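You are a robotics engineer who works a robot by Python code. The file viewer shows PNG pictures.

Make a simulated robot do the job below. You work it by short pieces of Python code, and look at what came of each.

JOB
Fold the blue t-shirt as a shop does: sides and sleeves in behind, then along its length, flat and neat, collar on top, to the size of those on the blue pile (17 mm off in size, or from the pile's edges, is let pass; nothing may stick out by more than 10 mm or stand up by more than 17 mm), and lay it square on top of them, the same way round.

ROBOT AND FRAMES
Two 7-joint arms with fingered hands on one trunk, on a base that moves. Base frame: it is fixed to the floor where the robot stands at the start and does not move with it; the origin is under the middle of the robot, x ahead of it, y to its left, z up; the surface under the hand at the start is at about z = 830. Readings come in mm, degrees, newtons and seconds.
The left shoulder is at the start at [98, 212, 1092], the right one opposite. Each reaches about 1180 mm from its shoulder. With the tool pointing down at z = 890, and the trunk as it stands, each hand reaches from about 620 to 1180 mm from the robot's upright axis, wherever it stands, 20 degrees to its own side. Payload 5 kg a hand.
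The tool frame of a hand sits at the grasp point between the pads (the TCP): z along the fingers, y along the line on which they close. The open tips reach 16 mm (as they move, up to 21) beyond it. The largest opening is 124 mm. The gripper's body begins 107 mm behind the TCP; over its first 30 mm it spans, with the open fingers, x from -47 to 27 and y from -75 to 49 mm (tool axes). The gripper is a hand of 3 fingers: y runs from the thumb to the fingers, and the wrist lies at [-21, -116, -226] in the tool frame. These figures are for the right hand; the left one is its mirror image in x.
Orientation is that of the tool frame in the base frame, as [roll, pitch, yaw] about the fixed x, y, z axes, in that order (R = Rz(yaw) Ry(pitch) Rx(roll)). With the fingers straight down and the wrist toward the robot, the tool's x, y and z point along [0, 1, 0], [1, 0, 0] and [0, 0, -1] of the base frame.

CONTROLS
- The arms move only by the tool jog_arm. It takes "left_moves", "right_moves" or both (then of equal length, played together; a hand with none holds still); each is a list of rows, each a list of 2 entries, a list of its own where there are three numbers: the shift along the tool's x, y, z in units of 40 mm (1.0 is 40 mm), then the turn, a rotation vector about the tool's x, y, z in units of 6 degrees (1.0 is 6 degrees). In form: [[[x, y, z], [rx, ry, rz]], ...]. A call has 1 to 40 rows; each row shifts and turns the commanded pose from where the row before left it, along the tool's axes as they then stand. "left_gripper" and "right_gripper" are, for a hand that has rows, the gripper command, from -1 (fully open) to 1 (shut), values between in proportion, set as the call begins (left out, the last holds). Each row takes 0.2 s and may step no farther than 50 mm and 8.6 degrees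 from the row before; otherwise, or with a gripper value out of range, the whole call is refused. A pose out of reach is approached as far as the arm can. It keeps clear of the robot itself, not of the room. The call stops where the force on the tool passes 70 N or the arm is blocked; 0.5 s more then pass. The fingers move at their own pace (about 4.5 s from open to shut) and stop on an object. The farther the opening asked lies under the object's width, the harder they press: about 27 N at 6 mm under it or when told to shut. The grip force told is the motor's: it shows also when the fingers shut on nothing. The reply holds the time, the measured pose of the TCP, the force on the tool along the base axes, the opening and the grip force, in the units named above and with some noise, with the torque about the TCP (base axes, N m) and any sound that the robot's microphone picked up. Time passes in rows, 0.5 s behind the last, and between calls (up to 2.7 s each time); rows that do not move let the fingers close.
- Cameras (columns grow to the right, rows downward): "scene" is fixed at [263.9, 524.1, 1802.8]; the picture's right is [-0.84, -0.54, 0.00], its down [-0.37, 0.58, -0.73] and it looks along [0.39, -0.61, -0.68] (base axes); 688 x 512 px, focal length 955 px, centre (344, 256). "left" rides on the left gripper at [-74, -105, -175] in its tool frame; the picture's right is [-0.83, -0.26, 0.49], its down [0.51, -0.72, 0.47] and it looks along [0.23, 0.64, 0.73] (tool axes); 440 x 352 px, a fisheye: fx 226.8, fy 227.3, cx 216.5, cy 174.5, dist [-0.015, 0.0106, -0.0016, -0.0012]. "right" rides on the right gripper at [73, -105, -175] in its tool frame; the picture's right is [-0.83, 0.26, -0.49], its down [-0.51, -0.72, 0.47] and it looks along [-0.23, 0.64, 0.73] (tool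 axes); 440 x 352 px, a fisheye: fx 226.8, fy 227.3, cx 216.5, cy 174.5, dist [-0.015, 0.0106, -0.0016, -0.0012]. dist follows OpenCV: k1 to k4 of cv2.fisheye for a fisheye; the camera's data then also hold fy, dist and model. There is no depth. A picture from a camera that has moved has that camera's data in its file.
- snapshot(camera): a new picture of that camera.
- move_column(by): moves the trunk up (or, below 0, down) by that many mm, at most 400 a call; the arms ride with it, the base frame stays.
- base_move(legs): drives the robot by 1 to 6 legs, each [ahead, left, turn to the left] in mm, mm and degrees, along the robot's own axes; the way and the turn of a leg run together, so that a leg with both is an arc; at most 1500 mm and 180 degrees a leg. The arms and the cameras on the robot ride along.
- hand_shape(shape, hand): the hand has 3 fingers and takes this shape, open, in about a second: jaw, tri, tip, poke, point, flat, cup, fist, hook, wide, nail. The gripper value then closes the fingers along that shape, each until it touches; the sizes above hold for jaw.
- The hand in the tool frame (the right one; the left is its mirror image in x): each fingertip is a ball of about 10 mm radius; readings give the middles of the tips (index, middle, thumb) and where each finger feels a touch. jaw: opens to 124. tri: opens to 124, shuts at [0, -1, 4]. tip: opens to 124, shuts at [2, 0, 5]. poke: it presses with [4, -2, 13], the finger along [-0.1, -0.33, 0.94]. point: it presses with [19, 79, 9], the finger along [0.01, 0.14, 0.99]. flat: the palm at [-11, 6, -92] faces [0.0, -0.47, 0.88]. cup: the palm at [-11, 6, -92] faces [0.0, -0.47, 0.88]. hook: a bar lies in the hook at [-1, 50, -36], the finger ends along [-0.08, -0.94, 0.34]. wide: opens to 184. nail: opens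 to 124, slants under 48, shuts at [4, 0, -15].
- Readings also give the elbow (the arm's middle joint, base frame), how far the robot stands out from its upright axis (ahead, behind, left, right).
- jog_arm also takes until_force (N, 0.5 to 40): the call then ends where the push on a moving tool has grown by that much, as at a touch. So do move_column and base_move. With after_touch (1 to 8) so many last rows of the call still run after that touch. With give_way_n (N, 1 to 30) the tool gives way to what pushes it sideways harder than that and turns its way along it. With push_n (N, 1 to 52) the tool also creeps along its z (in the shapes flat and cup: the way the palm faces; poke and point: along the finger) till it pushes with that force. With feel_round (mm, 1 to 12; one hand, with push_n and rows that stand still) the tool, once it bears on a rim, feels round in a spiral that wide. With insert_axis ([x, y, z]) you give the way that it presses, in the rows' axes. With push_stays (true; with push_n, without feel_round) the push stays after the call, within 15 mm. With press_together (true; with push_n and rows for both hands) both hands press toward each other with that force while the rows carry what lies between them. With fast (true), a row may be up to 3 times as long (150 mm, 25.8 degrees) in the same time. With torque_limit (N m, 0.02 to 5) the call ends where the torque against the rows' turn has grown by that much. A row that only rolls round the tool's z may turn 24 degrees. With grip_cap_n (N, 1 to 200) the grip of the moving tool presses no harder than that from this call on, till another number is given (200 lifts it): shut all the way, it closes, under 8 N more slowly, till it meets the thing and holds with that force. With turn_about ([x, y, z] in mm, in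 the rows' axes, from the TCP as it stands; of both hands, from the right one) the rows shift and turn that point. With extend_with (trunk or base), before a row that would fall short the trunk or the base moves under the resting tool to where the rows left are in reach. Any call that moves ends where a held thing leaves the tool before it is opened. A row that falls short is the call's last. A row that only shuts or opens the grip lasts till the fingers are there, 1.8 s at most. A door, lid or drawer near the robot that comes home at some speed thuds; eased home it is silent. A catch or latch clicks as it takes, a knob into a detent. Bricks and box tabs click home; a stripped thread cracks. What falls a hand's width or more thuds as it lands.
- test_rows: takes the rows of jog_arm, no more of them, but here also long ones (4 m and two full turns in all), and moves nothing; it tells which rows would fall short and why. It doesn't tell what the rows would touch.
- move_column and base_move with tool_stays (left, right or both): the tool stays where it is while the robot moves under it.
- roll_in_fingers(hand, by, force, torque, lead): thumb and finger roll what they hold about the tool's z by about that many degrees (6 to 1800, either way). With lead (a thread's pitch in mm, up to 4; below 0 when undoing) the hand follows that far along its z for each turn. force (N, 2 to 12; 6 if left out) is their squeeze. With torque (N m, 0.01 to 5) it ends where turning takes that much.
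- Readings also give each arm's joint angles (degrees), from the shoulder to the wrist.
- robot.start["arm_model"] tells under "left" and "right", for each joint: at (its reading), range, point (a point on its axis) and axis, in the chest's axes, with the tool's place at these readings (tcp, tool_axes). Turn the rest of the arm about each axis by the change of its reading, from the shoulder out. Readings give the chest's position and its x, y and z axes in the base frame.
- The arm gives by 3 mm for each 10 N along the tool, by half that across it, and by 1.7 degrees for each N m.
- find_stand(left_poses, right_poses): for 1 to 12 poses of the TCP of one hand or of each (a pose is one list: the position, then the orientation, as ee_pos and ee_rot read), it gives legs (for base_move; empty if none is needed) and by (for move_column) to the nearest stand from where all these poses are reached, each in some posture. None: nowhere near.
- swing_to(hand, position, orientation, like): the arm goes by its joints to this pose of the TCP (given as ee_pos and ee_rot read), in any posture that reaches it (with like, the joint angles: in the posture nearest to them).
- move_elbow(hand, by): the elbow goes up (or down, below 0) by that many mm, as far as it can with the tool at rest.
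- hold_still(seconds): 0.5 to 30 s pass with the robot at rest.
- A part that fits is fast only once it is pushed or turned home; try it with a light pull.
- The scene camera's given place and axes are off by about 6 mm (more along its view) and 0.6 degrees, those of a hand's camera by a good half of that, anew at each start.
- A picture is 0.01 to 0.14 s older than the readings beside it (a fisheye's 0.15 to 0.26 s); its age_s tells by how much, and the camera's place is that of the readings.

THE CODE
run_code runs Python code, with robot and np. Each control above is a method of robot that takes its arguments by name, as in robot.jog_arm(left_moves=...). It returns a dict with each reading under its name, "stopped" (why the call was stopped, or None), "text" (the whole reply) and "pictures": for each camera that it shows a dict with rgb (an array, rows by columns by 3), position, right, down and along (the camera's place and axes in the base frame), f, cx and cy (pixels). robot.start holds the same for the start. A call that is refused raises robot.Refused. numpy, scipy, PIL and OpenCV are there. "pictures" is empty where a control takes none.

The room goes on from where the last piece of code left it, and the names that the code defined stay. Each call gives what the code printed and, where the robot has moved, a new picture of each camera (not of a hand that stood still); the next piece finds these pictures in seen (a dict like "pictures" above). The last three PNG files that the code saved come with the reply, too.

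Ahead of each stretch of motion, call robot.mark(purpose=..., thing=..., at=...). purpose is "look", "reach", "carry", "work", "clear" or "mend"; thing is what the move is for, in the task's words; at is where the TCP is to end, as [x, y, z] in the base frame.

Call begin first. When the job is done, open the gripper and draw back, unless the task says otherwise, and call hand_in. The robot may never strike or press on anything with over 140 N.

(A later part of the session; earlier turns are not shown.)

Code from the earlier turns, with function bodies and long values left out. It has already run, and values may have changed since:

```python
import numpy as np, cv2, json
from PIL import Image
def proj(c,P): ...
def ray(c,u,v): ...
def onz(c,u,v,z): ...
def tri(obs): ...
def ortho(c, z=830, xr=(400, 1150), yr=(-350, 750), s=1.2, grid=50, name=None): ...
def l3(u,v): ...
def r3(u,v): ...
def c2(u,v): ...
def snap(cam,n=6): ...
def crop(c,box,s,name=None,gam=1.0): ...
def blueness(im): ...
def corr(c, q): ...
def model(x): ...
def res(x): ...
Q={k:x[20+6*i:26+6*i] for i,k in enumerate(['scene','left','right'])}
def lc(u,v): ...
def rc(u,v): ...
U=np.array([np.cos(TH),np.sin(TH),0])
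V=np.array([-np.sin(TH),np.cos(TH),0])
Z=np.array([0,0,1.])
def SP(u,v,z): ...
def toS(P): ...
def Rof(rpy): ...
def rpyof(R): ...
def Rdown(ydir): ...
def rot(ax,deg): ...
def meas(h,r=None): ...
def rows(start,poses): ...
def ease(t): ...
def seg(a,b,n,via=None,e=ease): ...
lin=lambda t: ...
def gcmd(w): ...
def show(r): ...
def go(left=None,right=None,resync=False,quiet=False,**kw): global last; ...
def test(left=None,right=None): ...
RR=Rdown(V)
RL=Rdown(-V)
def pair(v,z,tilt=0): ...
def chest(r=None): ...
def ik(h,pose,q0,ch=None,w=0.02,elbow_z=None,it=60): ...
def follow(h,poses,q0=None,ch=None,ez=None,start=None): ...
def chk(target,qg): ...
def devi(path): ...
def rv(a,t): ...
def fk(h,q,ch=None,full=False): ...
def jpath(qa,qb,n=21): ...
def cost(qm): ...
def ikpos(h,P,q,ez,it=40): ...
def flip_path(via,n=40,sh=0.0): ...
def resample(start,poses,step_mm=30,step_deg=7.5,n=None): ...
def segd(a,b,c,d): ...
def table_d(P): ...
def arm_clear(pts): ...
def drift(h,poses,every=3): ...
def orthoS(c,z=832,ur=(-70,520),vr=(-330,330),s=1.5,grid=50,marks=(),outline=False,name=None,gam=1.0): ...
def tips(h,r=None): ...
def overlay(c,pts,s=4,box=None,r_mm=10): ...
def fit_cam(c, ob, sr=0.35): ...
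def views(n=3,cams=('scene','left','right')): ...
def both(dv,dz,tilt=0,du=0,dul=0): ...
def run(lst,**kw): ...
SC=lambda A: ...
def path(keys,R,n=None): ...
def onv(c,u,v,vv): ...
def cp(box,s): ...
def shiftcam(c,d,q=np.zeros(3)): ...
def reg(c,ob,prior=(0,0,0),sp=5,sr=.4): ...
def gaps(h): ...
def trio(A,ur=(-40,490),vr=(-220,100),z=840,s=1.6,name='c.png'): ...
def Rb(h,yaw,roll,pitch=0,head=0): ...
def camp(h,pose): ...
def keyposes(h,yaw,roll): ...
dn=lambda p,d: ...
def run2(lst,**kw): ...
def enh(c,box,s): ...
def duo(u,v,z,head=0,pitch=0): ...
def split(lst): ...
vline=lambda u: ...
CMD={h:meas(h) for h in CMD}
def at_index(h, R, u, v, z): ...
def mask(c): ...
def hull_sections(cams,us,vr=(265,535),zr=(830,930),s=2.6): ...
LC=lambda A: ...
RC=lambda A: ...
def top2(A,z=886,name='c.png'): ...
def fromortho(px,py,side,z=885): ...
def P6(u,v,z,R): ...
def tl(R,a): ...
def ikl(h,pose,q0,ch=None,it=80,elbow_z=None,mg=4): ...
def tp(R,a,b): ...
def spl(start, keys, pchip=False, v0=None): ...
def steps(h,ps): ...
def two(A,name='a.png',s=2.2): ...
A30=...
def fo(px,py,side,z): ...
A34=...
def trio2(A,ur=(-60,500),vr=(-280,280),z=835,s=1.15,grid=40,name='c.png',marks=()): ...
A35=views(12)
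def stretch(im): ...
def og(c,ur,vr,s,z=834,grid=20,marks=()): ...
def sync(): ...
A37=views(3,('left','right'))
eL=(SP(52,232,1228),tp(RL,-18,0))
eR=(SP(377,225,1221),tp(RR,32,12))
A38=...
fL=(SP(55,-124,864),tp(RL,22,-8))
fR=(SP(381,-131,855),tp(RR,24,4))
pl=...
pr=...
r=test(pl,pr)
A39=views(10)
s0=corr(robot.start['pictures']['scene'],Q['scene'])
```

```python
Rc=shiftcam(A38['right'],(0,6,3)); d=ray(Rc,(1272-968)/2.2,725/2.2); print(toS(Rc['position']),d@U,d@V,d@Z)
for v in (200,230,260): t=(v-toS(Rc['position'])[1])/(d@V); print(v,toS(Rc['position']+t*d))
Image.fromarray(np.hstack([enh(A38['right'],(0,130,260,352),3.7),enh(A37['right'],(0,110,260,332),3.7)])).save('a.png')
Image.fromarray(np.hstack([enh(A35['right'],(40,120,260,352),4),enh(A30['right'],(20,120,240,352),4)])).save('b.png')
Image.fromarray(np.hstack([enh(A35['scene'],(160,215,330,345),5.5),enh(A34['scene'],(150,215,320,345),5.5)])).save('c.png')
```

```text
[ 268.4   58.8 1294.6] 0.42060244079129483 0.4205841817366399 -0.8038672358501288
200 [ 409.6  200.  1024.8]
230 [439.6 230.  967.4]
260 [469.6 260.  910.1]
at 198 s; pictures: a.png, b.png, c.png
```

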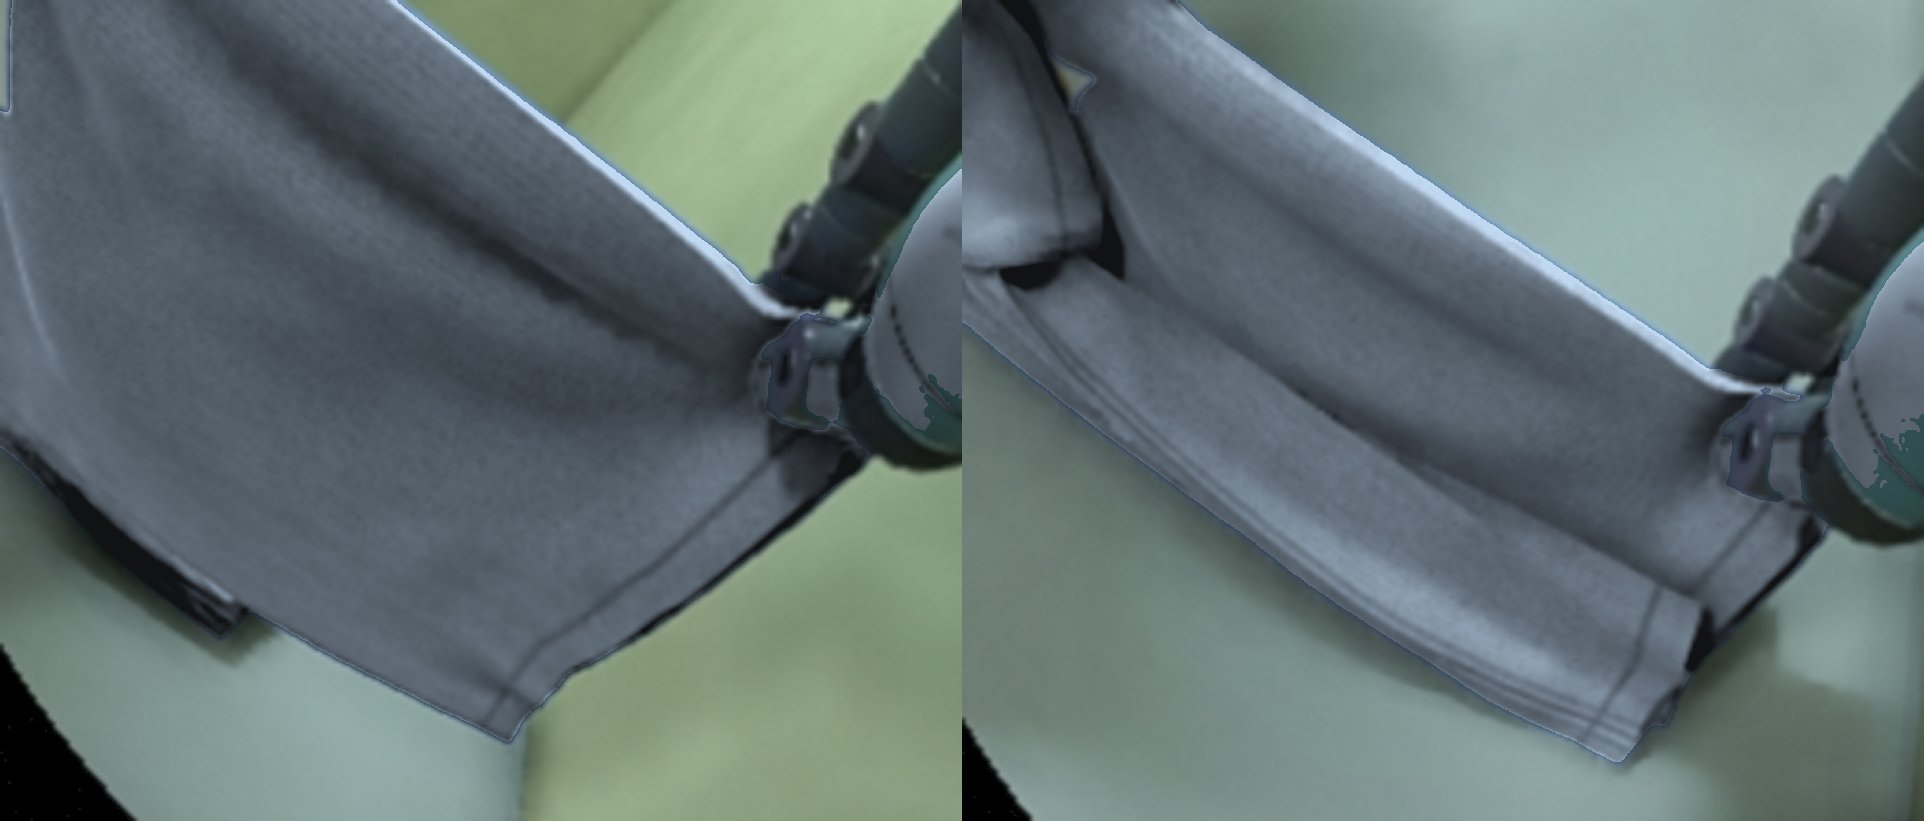

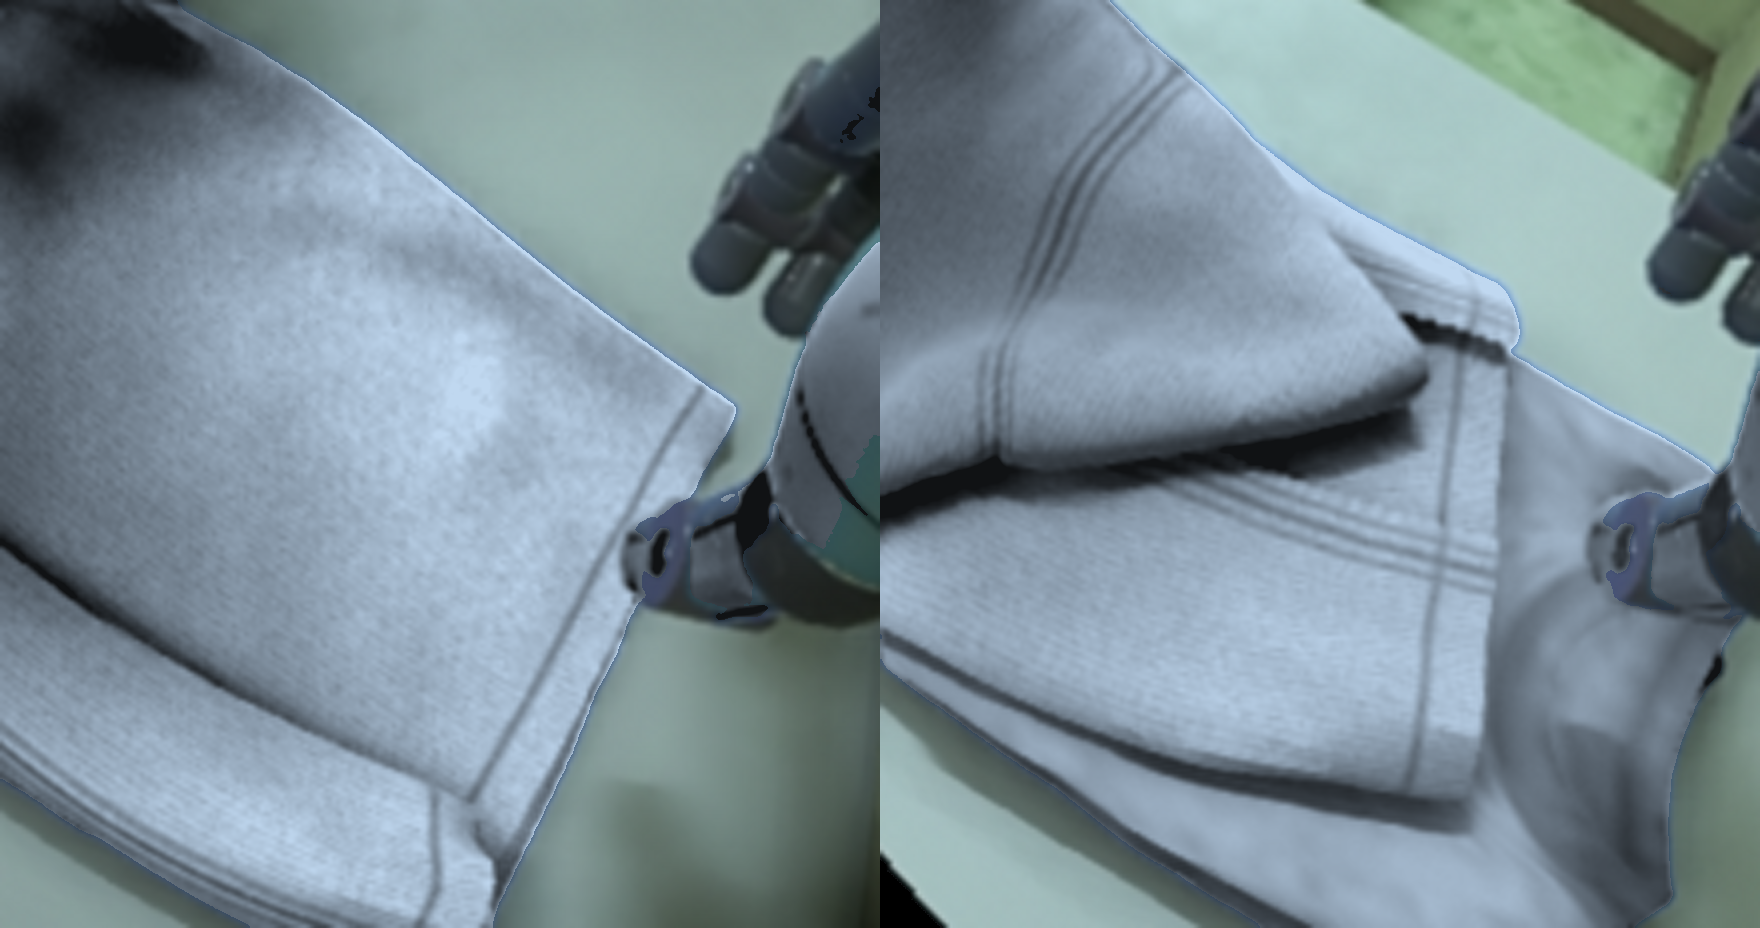

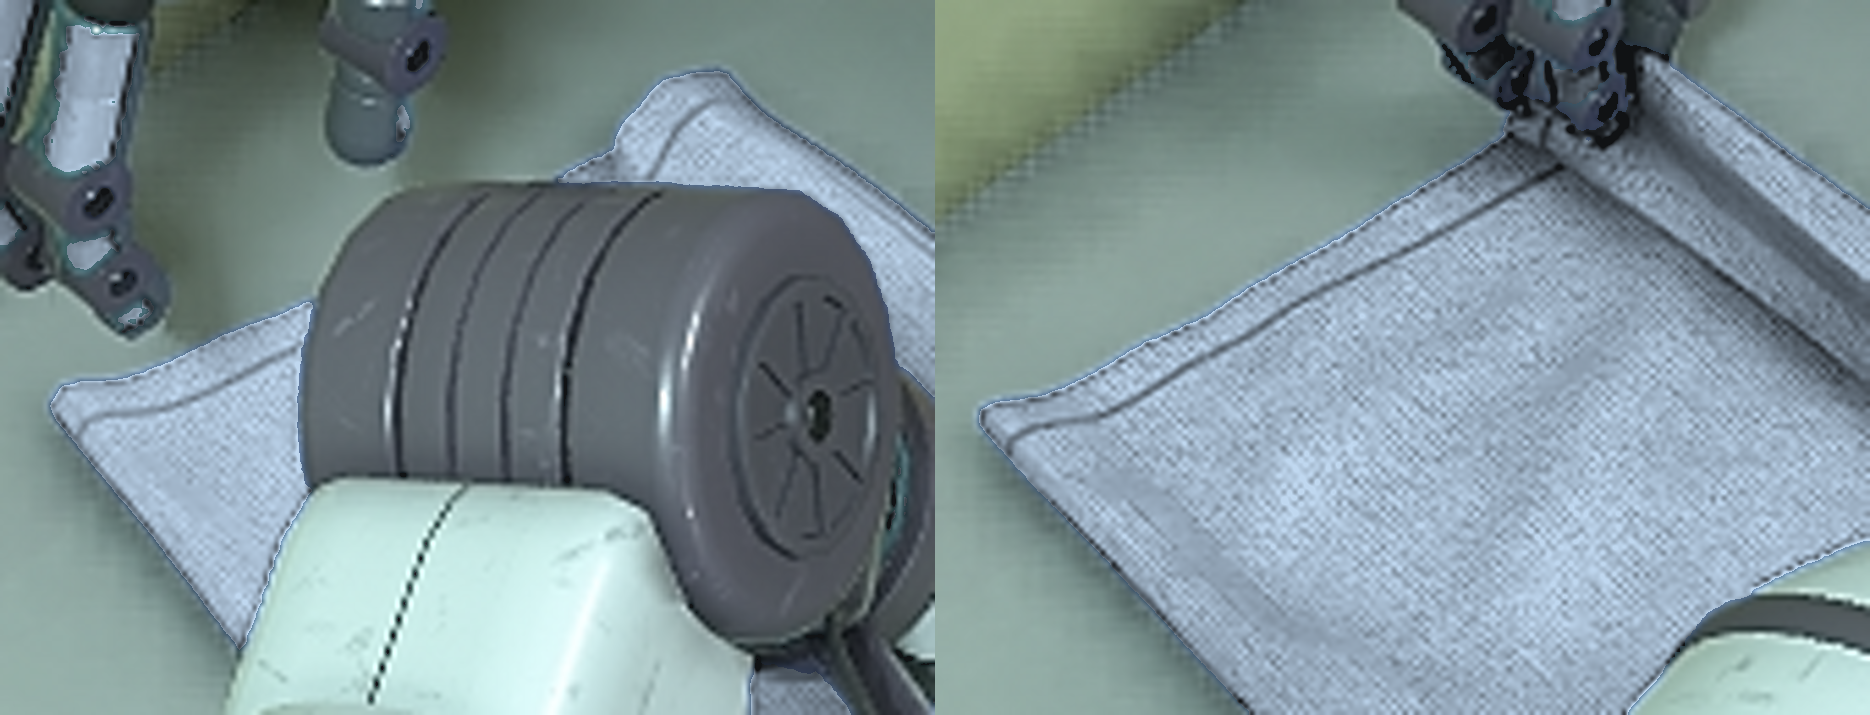

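```python
sync()
pL0,pR0=CMD['left'],CMD['right']
robot.mark(purpose='clear',thing='blue t-shirt, first side fold',at=(pR0[0]-V*30+Z*45).tolist())
pl=spl(pL0,[(5,(pL0[0]-V*7+Z*1,pL0[1])),(8,(pL0[0]-V*18+Z*14,pL0[1])),(12,(pL0[0]-V*26+Z*52,tp(RL,14,-4)))],pchip=True)
pr=spl(pR0,[(5,(pR0[0]-V*7+Z*2,pR0[1])),(8,(pR0[0]-V*18+Z*15,pR0[1])),(12,(pR0[0]-V*26+Z*52,tp(RR,16,3)))],pchip=True)
go(pl,pr,left_gripper=gcmd(42),right_gripper=gcmd(42),quiet=True)
hL=(SP(95,150,935),RL); hR=(SP(385,55,925),RR)
pl=seg(CMD['left'],hL,16,via=SP(62,-110,1000)); pr=seg(CMD['right'],hR,16,via=SP(380,-130,985))
print(steps('left',pl),steps('right',pr)); drift('right',pr,5); drift('left',pl,5)
r=test(pl,pr)
if r['text'].startswith('every row'):
    robot.mark(purpose='reach',thing='blue t-shirt, second sleeve and hem corner',at=hR[0].tolist())
    go(pl,pr)
A40=views(8); two(A40); trio2(A40,ur=(-50,470),vr=(-190,250),s=1.45)
```

```text
(29.2, 1.1) (20.7, 1.3)
right 0 [118.  39. -70.  50. -55.  81. 103.] err 0 elbow [ 487. -489. 1050.] clear 237
right 5 [122.  36. -72.  51. -58.  82. 109.] err 0 elbow [ 503. -468. 1076.] clear 255
right 10 [125.  29. -76.  51. -63.  80. 116.] err 0 elbow [ 532. -415. 1094.] clear 264
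right 15 [126.  21. -79.  46. -66.  78. 120.] err 0 elbow [ 558. -347. 1097.] clear 267
left 0 [122.   7. -77.  92.  94. -81.  -9.] err 0 elbow [ 576.  238. 1069.] clear 239
left 5 [122.  14. -73.  97.  97. -80. -12.] err 0 elbow [ 569.  296. 1071.] clear 241
left 10 [118.  29. -68. 103. 100. -79. -21.] err 0 elbow [ 531.  411. 1045.] clear 218
left 15 [112.  41. -63. 104. 105. -79. -34.] err 0 elbow [ 470.  504. 1018.] clear 216
every row is in reach
left fingertips at the last pose, as now bent (base frame): [[668.0, 18.0, 931.0], [692.0, 17.0, 932.0], [684.0, 80.0, 934.0]]
right fingertips at the last pose, as now bent (base frame): [[954.0, -44.0, 920.0], [979.0, -45.0, 920.0], [957.0, -106.0, 922.0]]
t 205.3 stopped None
left uvz [ 95.4 149.2 936.3] dcmd [ 0.3 -0.8  1.3] rpy [-179.8   -0.1   -5.7] F [0.4, 0.5, -0.6] w 42.9 gf 0.1
   tips [[-8.2, 29.8, 5.0], [15.1, 29.9, 3.8], [0.4, -30.9, 3.1]] q [112.0, 41.2, -62.9, 104.4, 105.0, -79.2, -34.4]
right uvz [385.5  54.9 924.9] dcmd [ 0.5 -0.2 -0.1] rpy [179.9  -0.3 174.5] F [-0.1, 0.1, 0.0] w 42.9 gf 0.0
   tips [[8.8, 29.8, 4.7], [-15.6, 31.6, 4.7], [0.8, -32.3, 3.2]] q [125.5, 20.2, -78.7, 45.7, -65.9, 78.9, 119.5]
at 205 s; pictures: scene, right, left, a.png, c.png
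```

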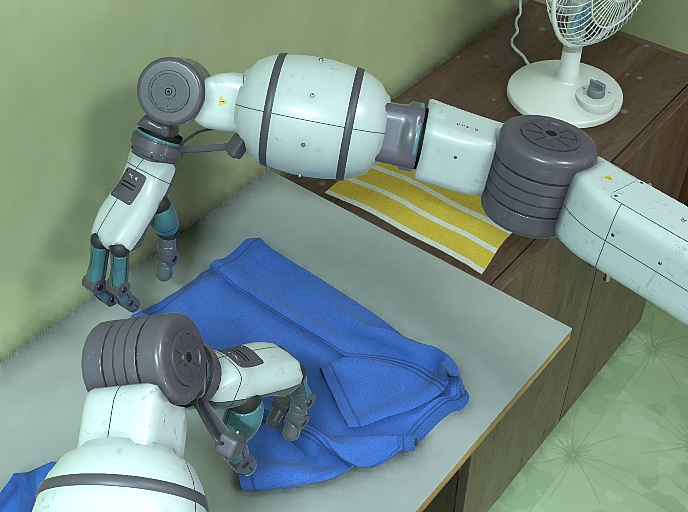

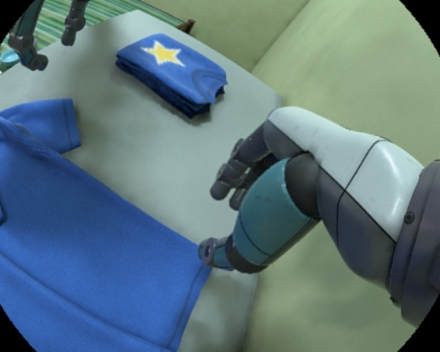

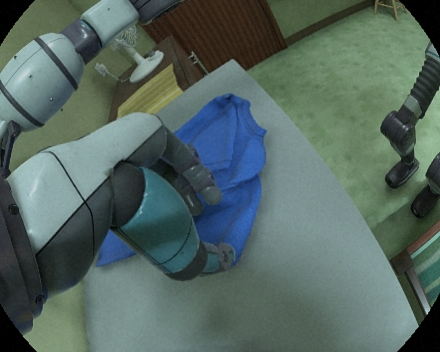

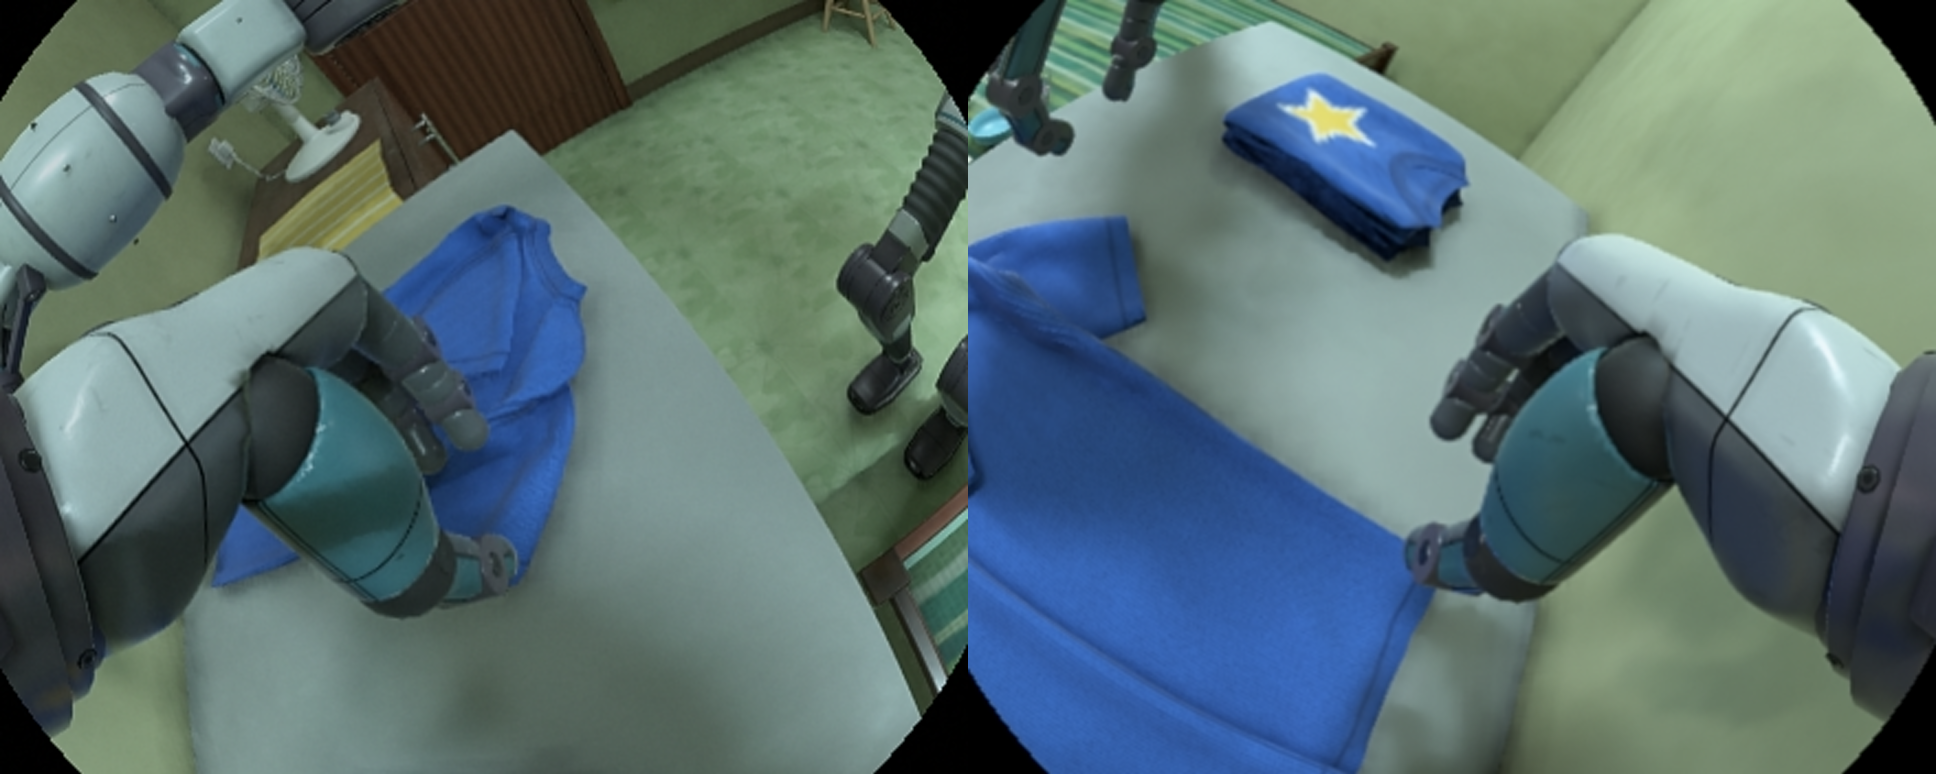

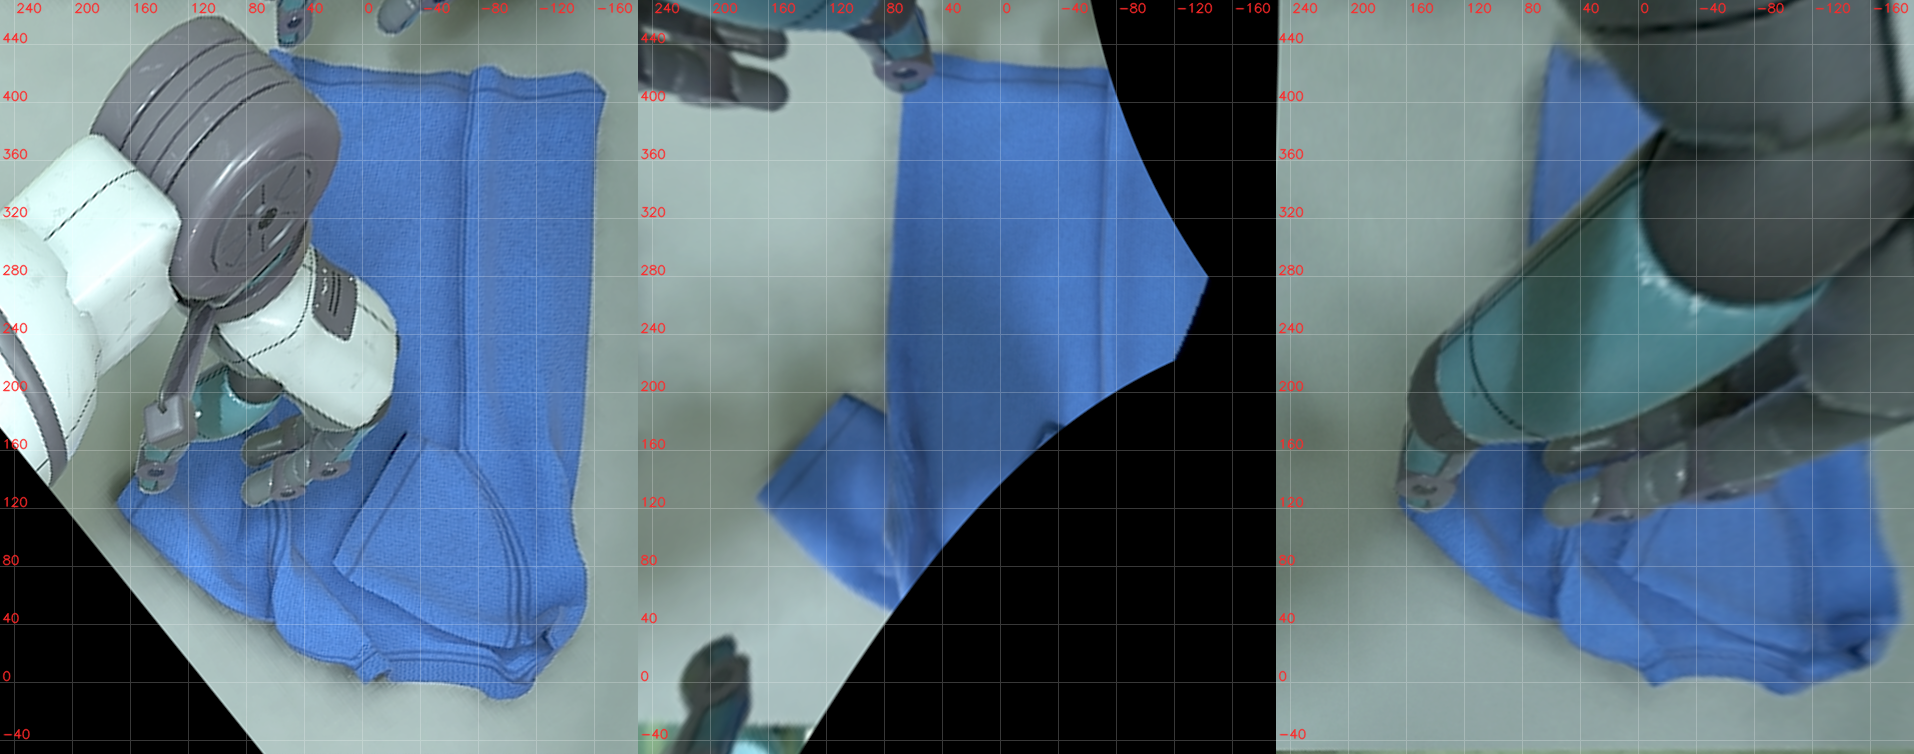

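```python
A40=views(12)
Lc=shiftcam(A40['left'],(-5,-1,-4)); Rc=shiftcam(A40['right'],(0,6,3)); Sc=SC(A40)
print(toS(Lc['position']),toS(Rc['position']),toS(Sc['position']))
Image.fromarray(np.hstack([og(Sc,(-30,230),(-180,190),2.55),og(Lc,(-30,230),(-180,190),2.55)])).save('a.png')
Image.fromarray(np.hstack([og(Sc,(20,450),(-180,190),2.3),og(Rc,(20,450),(-180,190),2.3)])).save('b.png')
Image.fromarray(enh(A40['scene'],(200,225,480,500),4)).save('c.png')
```

```text
[  17.8  252.6 1107.1] [ 312.9  -44.7 1102.2] [-366.2  582.7 1804.7]
at 205 s; pictures: a.png, b.png, c.png
```

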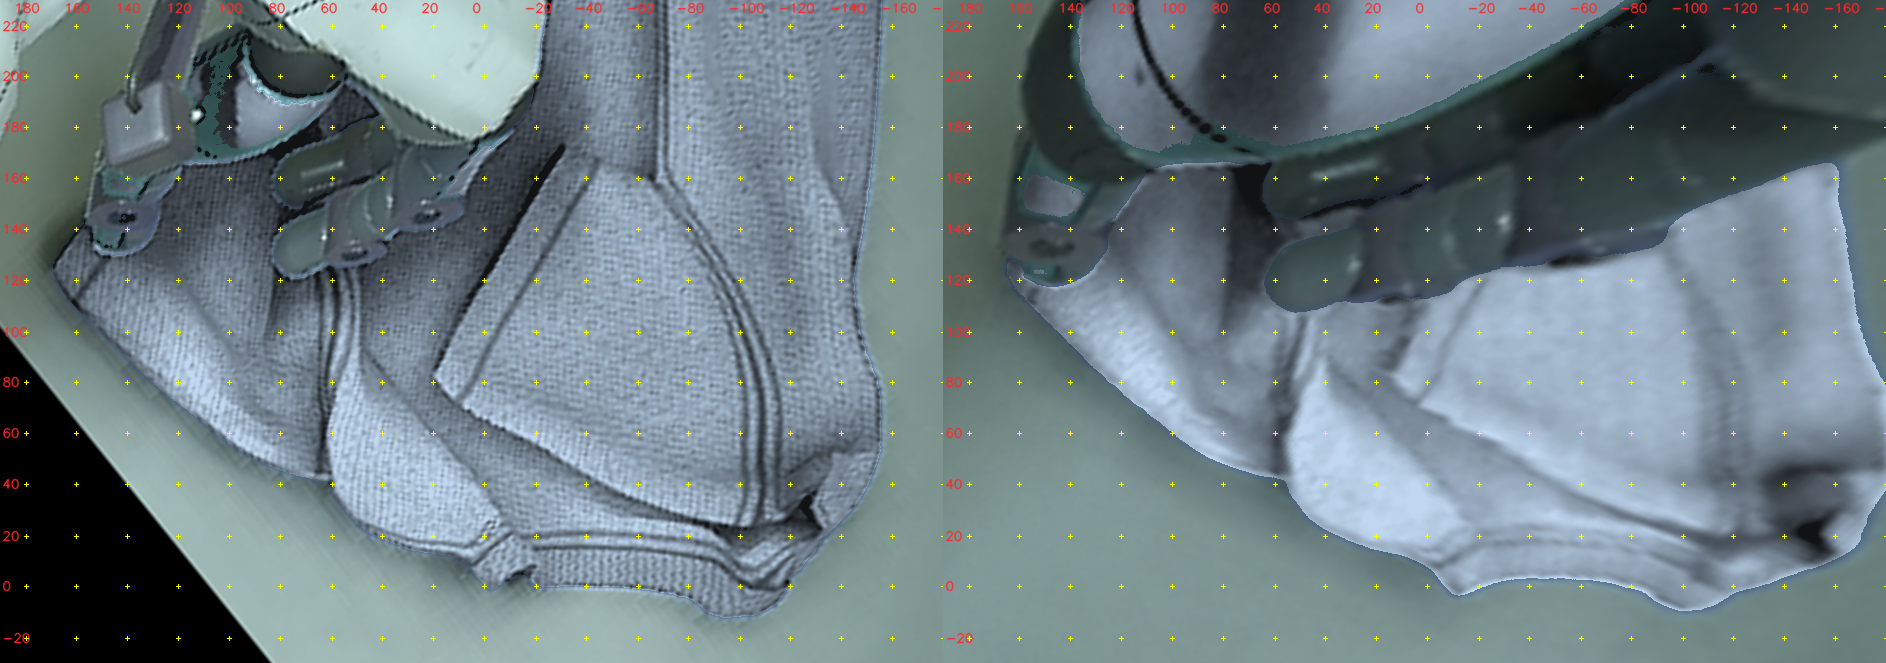

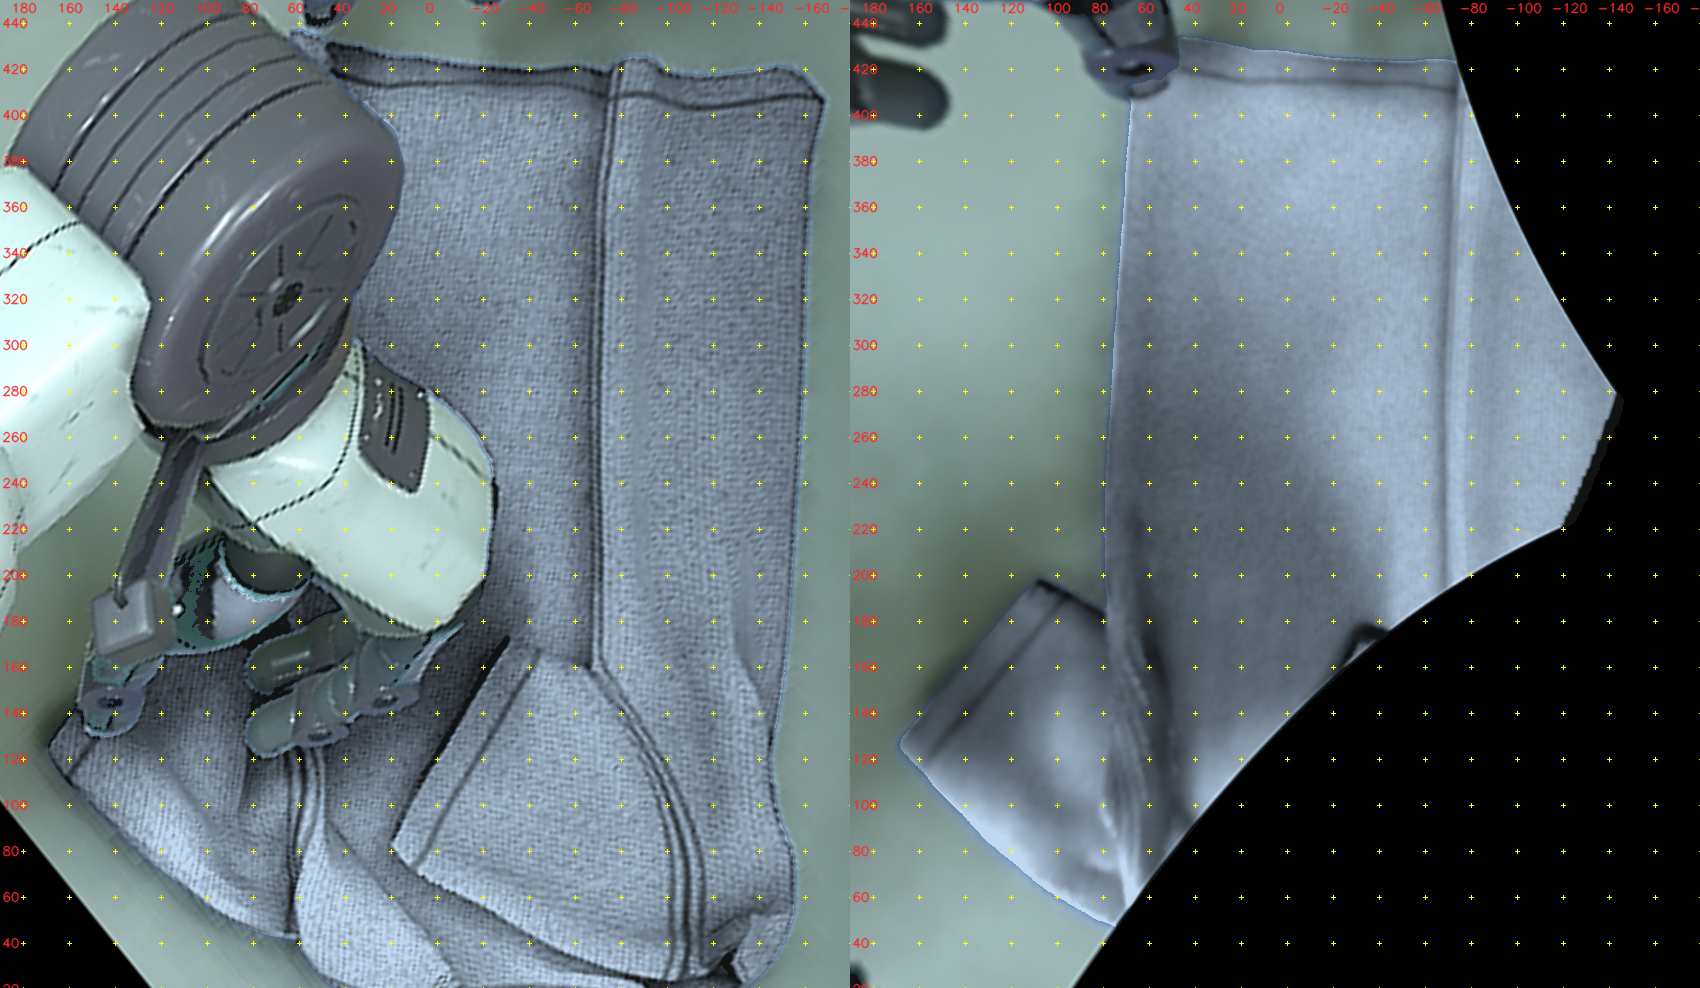

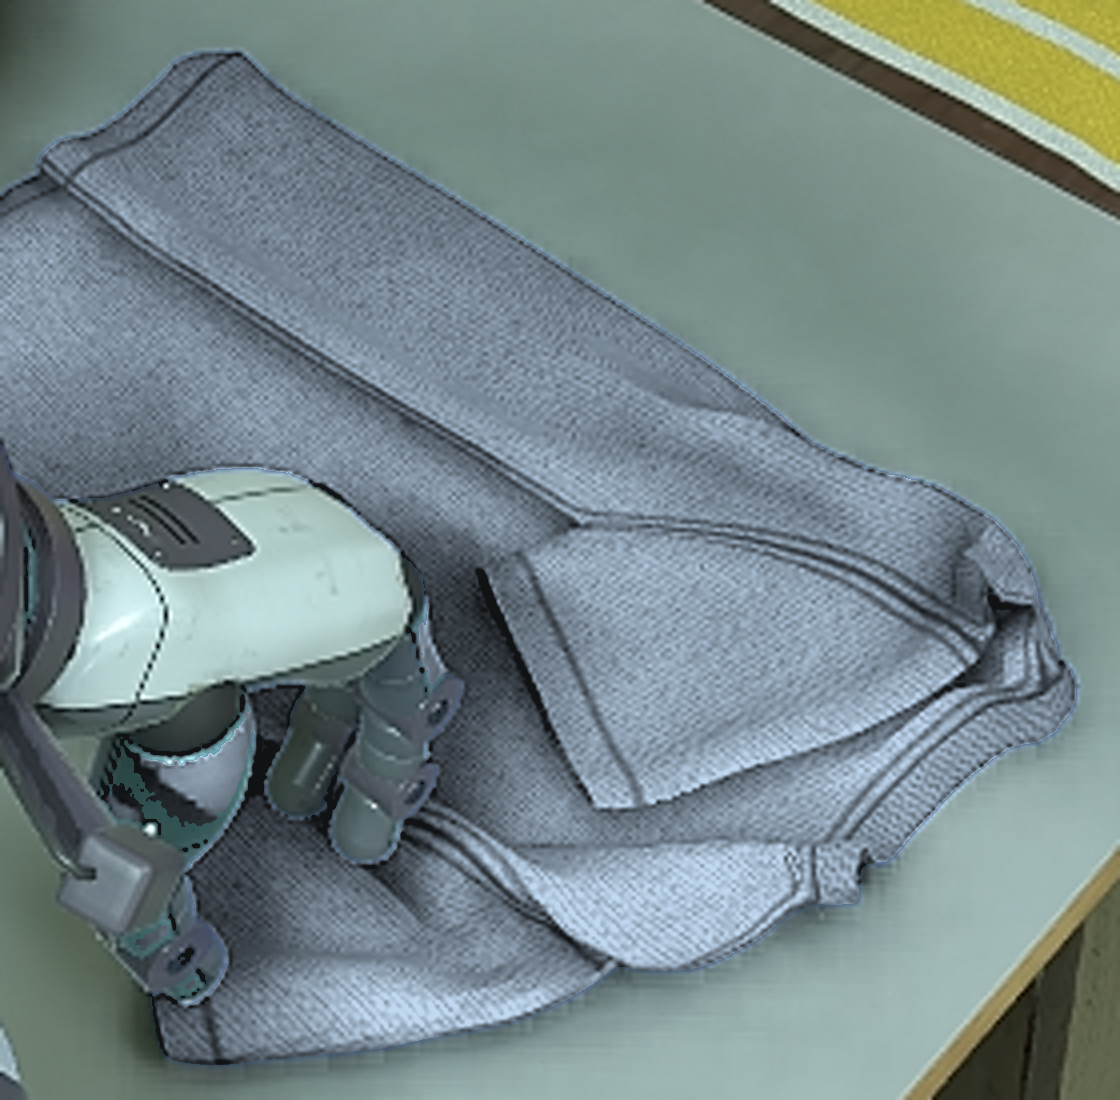

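```python
sync()
RpL=rot(Z,-40)@RL; RpR=rot(Z,-4)@RR
pL=SP(129+5,121+1,849); pR=SP(397,48-6,840)
pl=seg(CMD['left'],(pL+Z*6,RpL),10,via=pL+Z*70); pr=seg(CMD['right'],(pR+Z*6,RpR),10,via=pR+Z*60)
print(steps('left',pl),steps('right',pr)); drift('left',pl,5); drift('right',pr,5)
r=test(pl,pr)
if r['text'].startswith('every row'):
    robot.mark(purpose='reach',thing='blue t-shirt, second cuff and hem corner',at=pR.tolist())
    go(pl,pr,left_gripper=gcmd(37),right_gripper=gcmd(35),quiet=True)
    go([CMD['left']]*6,[CMD['right']]*6,push_n=8,resync=True)
    A41=views(4); two(A41); Image.fromarray(crop(A41['scene'],(100,220,480,512),3.5,gam=.85)).save('b.png')
```

```text
(12.1, 4.9) (10.6, 0.5)
left 0 [112.  40. -63. 103. 106. -80. -37.] err 0 elbow [ 477.  494. 1016.] clear 210
left 5 [111.  32. -65.  91. 110. -90. -61.] err 0 elbow [ 512.  434. 1000.] clear 179
left 9 [110.  28. -67.  85. 111. -97. -76.] err 0 elbow [524. 403. 985.] clear 161
right 0 [125.  20. -79.  46. -66.  79. 119.] err 0 elbow [ 559. -345. 1095.] clear 265
right 5 [123.  21. -79.  45. -67.  76. 119.] err 0 elbow [ 557. -350. 1075.] clear 245
right 9 [121.  21. -80.  46. -68.  73. 120.] err 0 elbow [ 555. -354. 1057.] clear 227
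every row is in reach
left fingertips at the last pose, as now bent (base frame): [[688.0, 3.0, 850.0], [705.0, -15.0, 851.0], [739.0, 40.0, 852.0]]
right fingertips at the last pose, as now bent (base frame): [[966.0, -58.0, 841.0], [991.0, -61.0, 841.0], [965.0, -120.0, 843.0]]
t 209.5 stopped None
left uvz [132.8 122.1 848.5] dcmd [-1.2  0.2 -6.5] rpy [179.5  -0.2 -45.4] F [-0.2, -0.7, 7.6] w 37.0 gf 9.2
   tips [[-8.4, 27.0, 5.4], [15.4, 26.8, 3.8], [-0.8, -29.0, 2.6]] q [109.4, 27.7, -67.1, 84.8, 111.2, -96.2, -76.7]
right uvz [396.6  41.9 840.9] dcmd [-0.4 -0.  -5.1] rpy [-179.7    0.2  170.6] F [0.5, -0.3, 7.1] w 35.5 gf 0.0
   tips [[8.1, 27.4, 5.0], [-15.8, 26.6, 4.5], [0.6, -28.9, 2.6]] q [120.3, 21.3, -79.7, 45.9, -68.1, 72.6, 119.1]
at 210 s; pictures: scene, right, left, a.png, b.png
```

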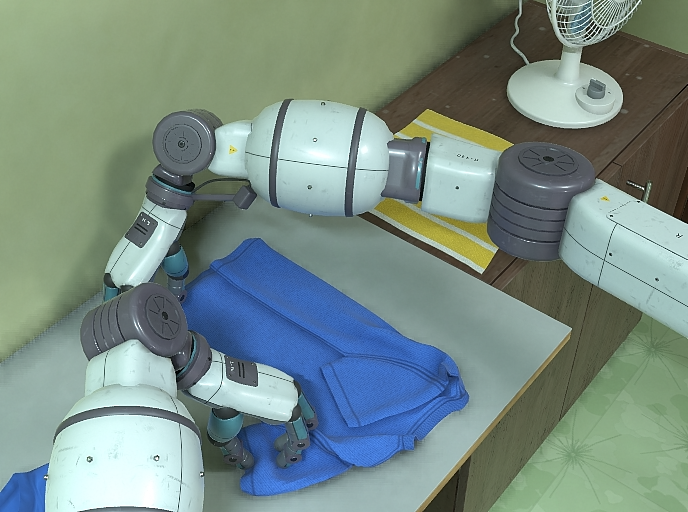

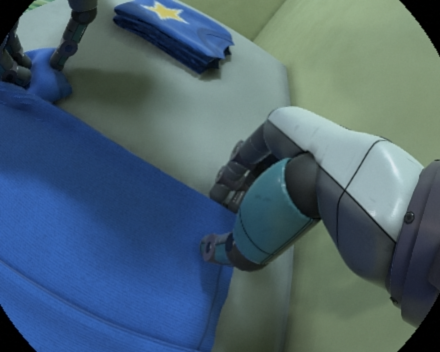

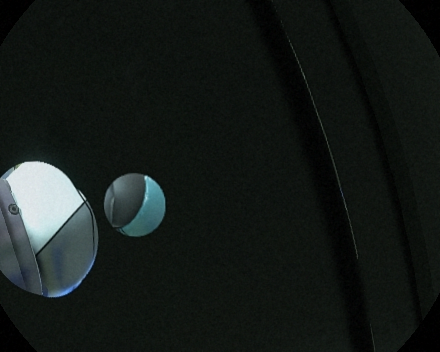

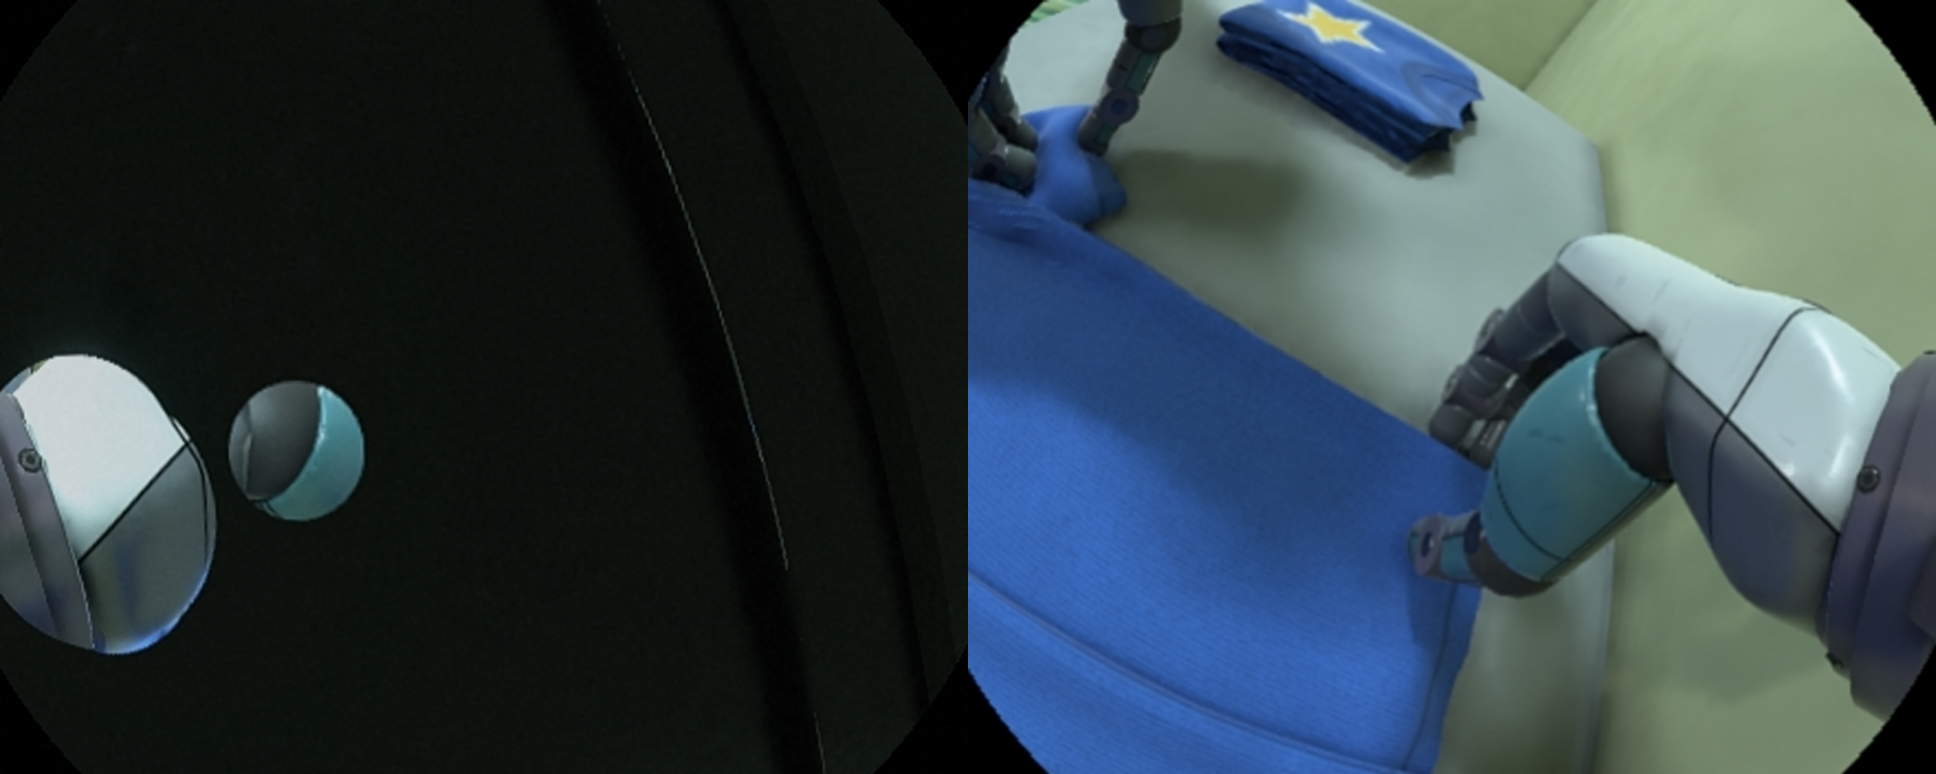

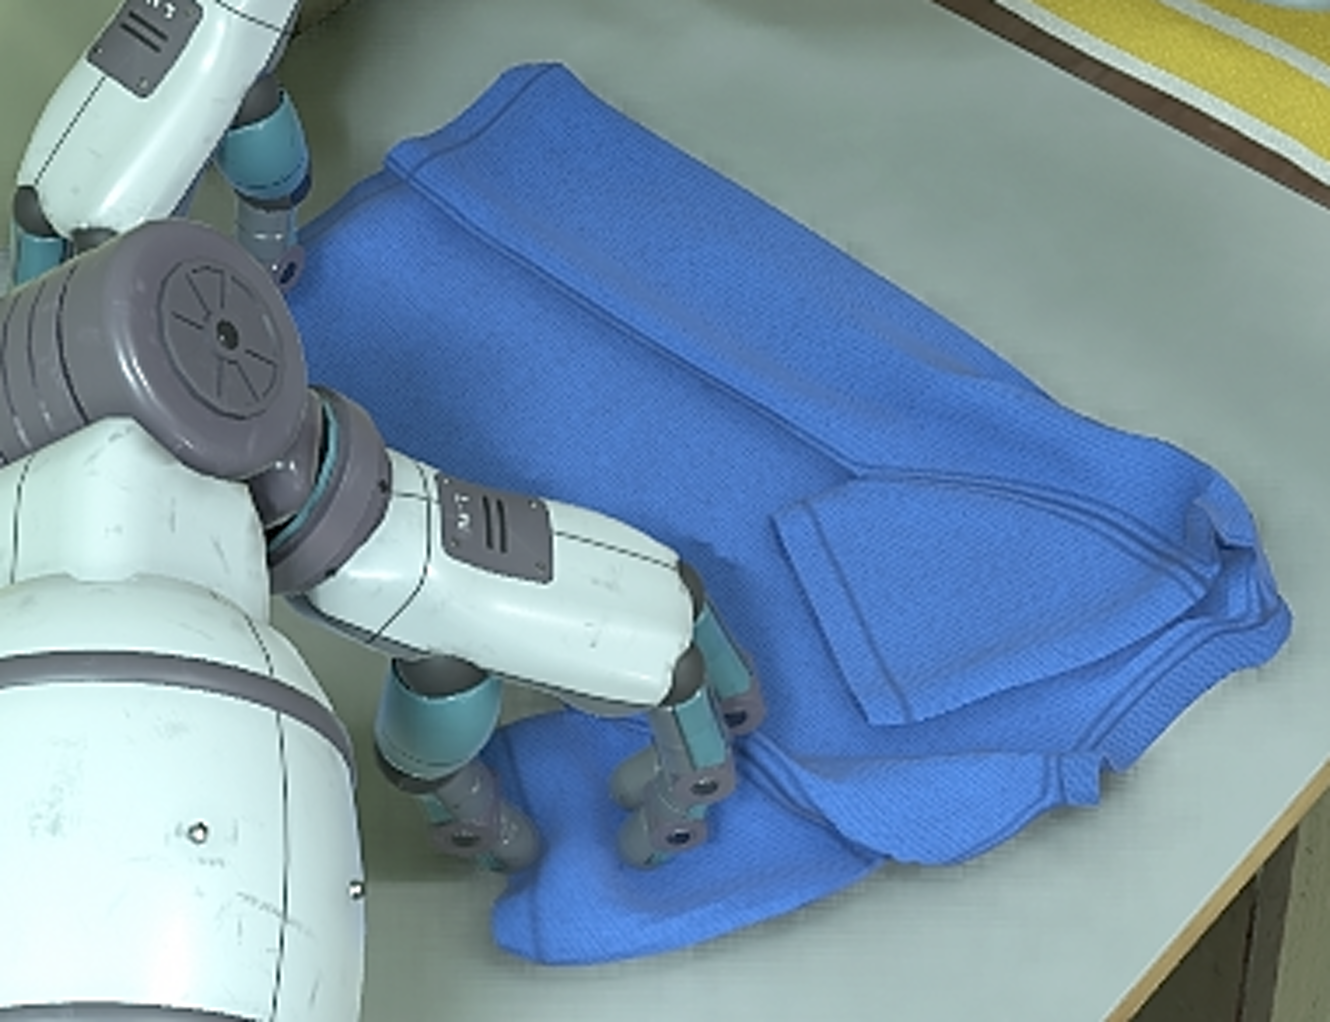

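```python
CMD['left']=(CMD['left'][0],RpL); CMD['right']=(CMD['right'][0],RpR)
dR=rot(Z,-4)@V
robot.mark(purpose='work',thing='blue t-shirt: pinch cuff and hem corner',at=(CMD['right'][0]-dR*15).tolist())
pl=[CMD['left']]*7; pr=seg(CMD['right'],(CMD['right'][0]-dR*15,RpR),7,e=lin)
go(pl+[pl[-1]]*4,pr+[pr[-1]]*4,left_gripper=1.0,right_gripper=1.0,push_n=8,resync=True); print(gaps('left'),gaps('right'))
CMD['left']=(CMD['left'][0],RpL); CMD['right']=(CMD['right'][0],RpR)
uL=(SP(126,112,893),rot(Z,-30)@RL); uR=(SP(397,17,868),RpR)
go(seg(CMD['left'],uL,6),seg(CMD['right'],uR,6)); print(gaps('left'),gaps('right'))
A42=views(4); two(A42); Image.fromarray(crop(A42['scene'],(100,220,480,512),3.5,gam=.85)).save('b.png')
```

```text
t 212.6 stopped None
left uvz [132.3 122.3 848. ] dcmd [-0.5  0.3 -0.5] rpy [179.6  -0.1 -45.4] F [1.0, 0.6, 9.2] w 5.1 gf 26.9
   tips [[-8.4, 11.3, 3.8], [16.5, 7.0, 2.5], [-1.6, -7.0, 0.5]] q [109.3, 27.7, -67.0, 84.8, 111.0, -96.4, -76.6]
right uvz [394.1  28.5 841.1] dcmd [-1.3  1.7  0.2] rpy [-179.9    0.2  170.5] F [-0.1, 0.9, 7.0] w 0.0 gf 27.1
   tips [[8.0, 2.7, 4.8], [-16.6, 0.2, 4.0], [-1.3, -13.5, 4.3]] q [120.0, 22.8, -79.5, 47.2, -67.8, 72.8, 118.9]
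[19.8 23. ] [18.7 20.5]
t 214.4 stopped None
left uvz [127.5 112.3 887.9] dcmd [ 1.5  0.2 -5.1] rpy [-179.9    0.1  -35.7] F [-0.1, -0.1, -0.9] w 3.8 gf 26.9
   tips [[-8.8, 12.2, 4.8], [16.5, 7.0, 2.5], [-1.6, -7.0, 0.5]] q [110.8, 29.2, -65.3, 88.9, 110.7, -92.3, -64.9]
right uvz [398.9  16.5 863. ] dcmd [ 1.8 -0.7 -5. ] rpy [-180.     0.   170.6] F [-0.6, 0.1, -0.4] w 0.0 gf 27.6
   tips [[8.0, 2.7, 4.8], [-16.6, 0.2, 4.0], [-1.3, -13.5, 4.3]] q [121.3, 23.2, -79.0, 46.4, -67.4, 74.6, 118.6]
[21. 23.] [18.7 20.5]
at 217 s; pictures: scene, right, left, a.png, b.png
```

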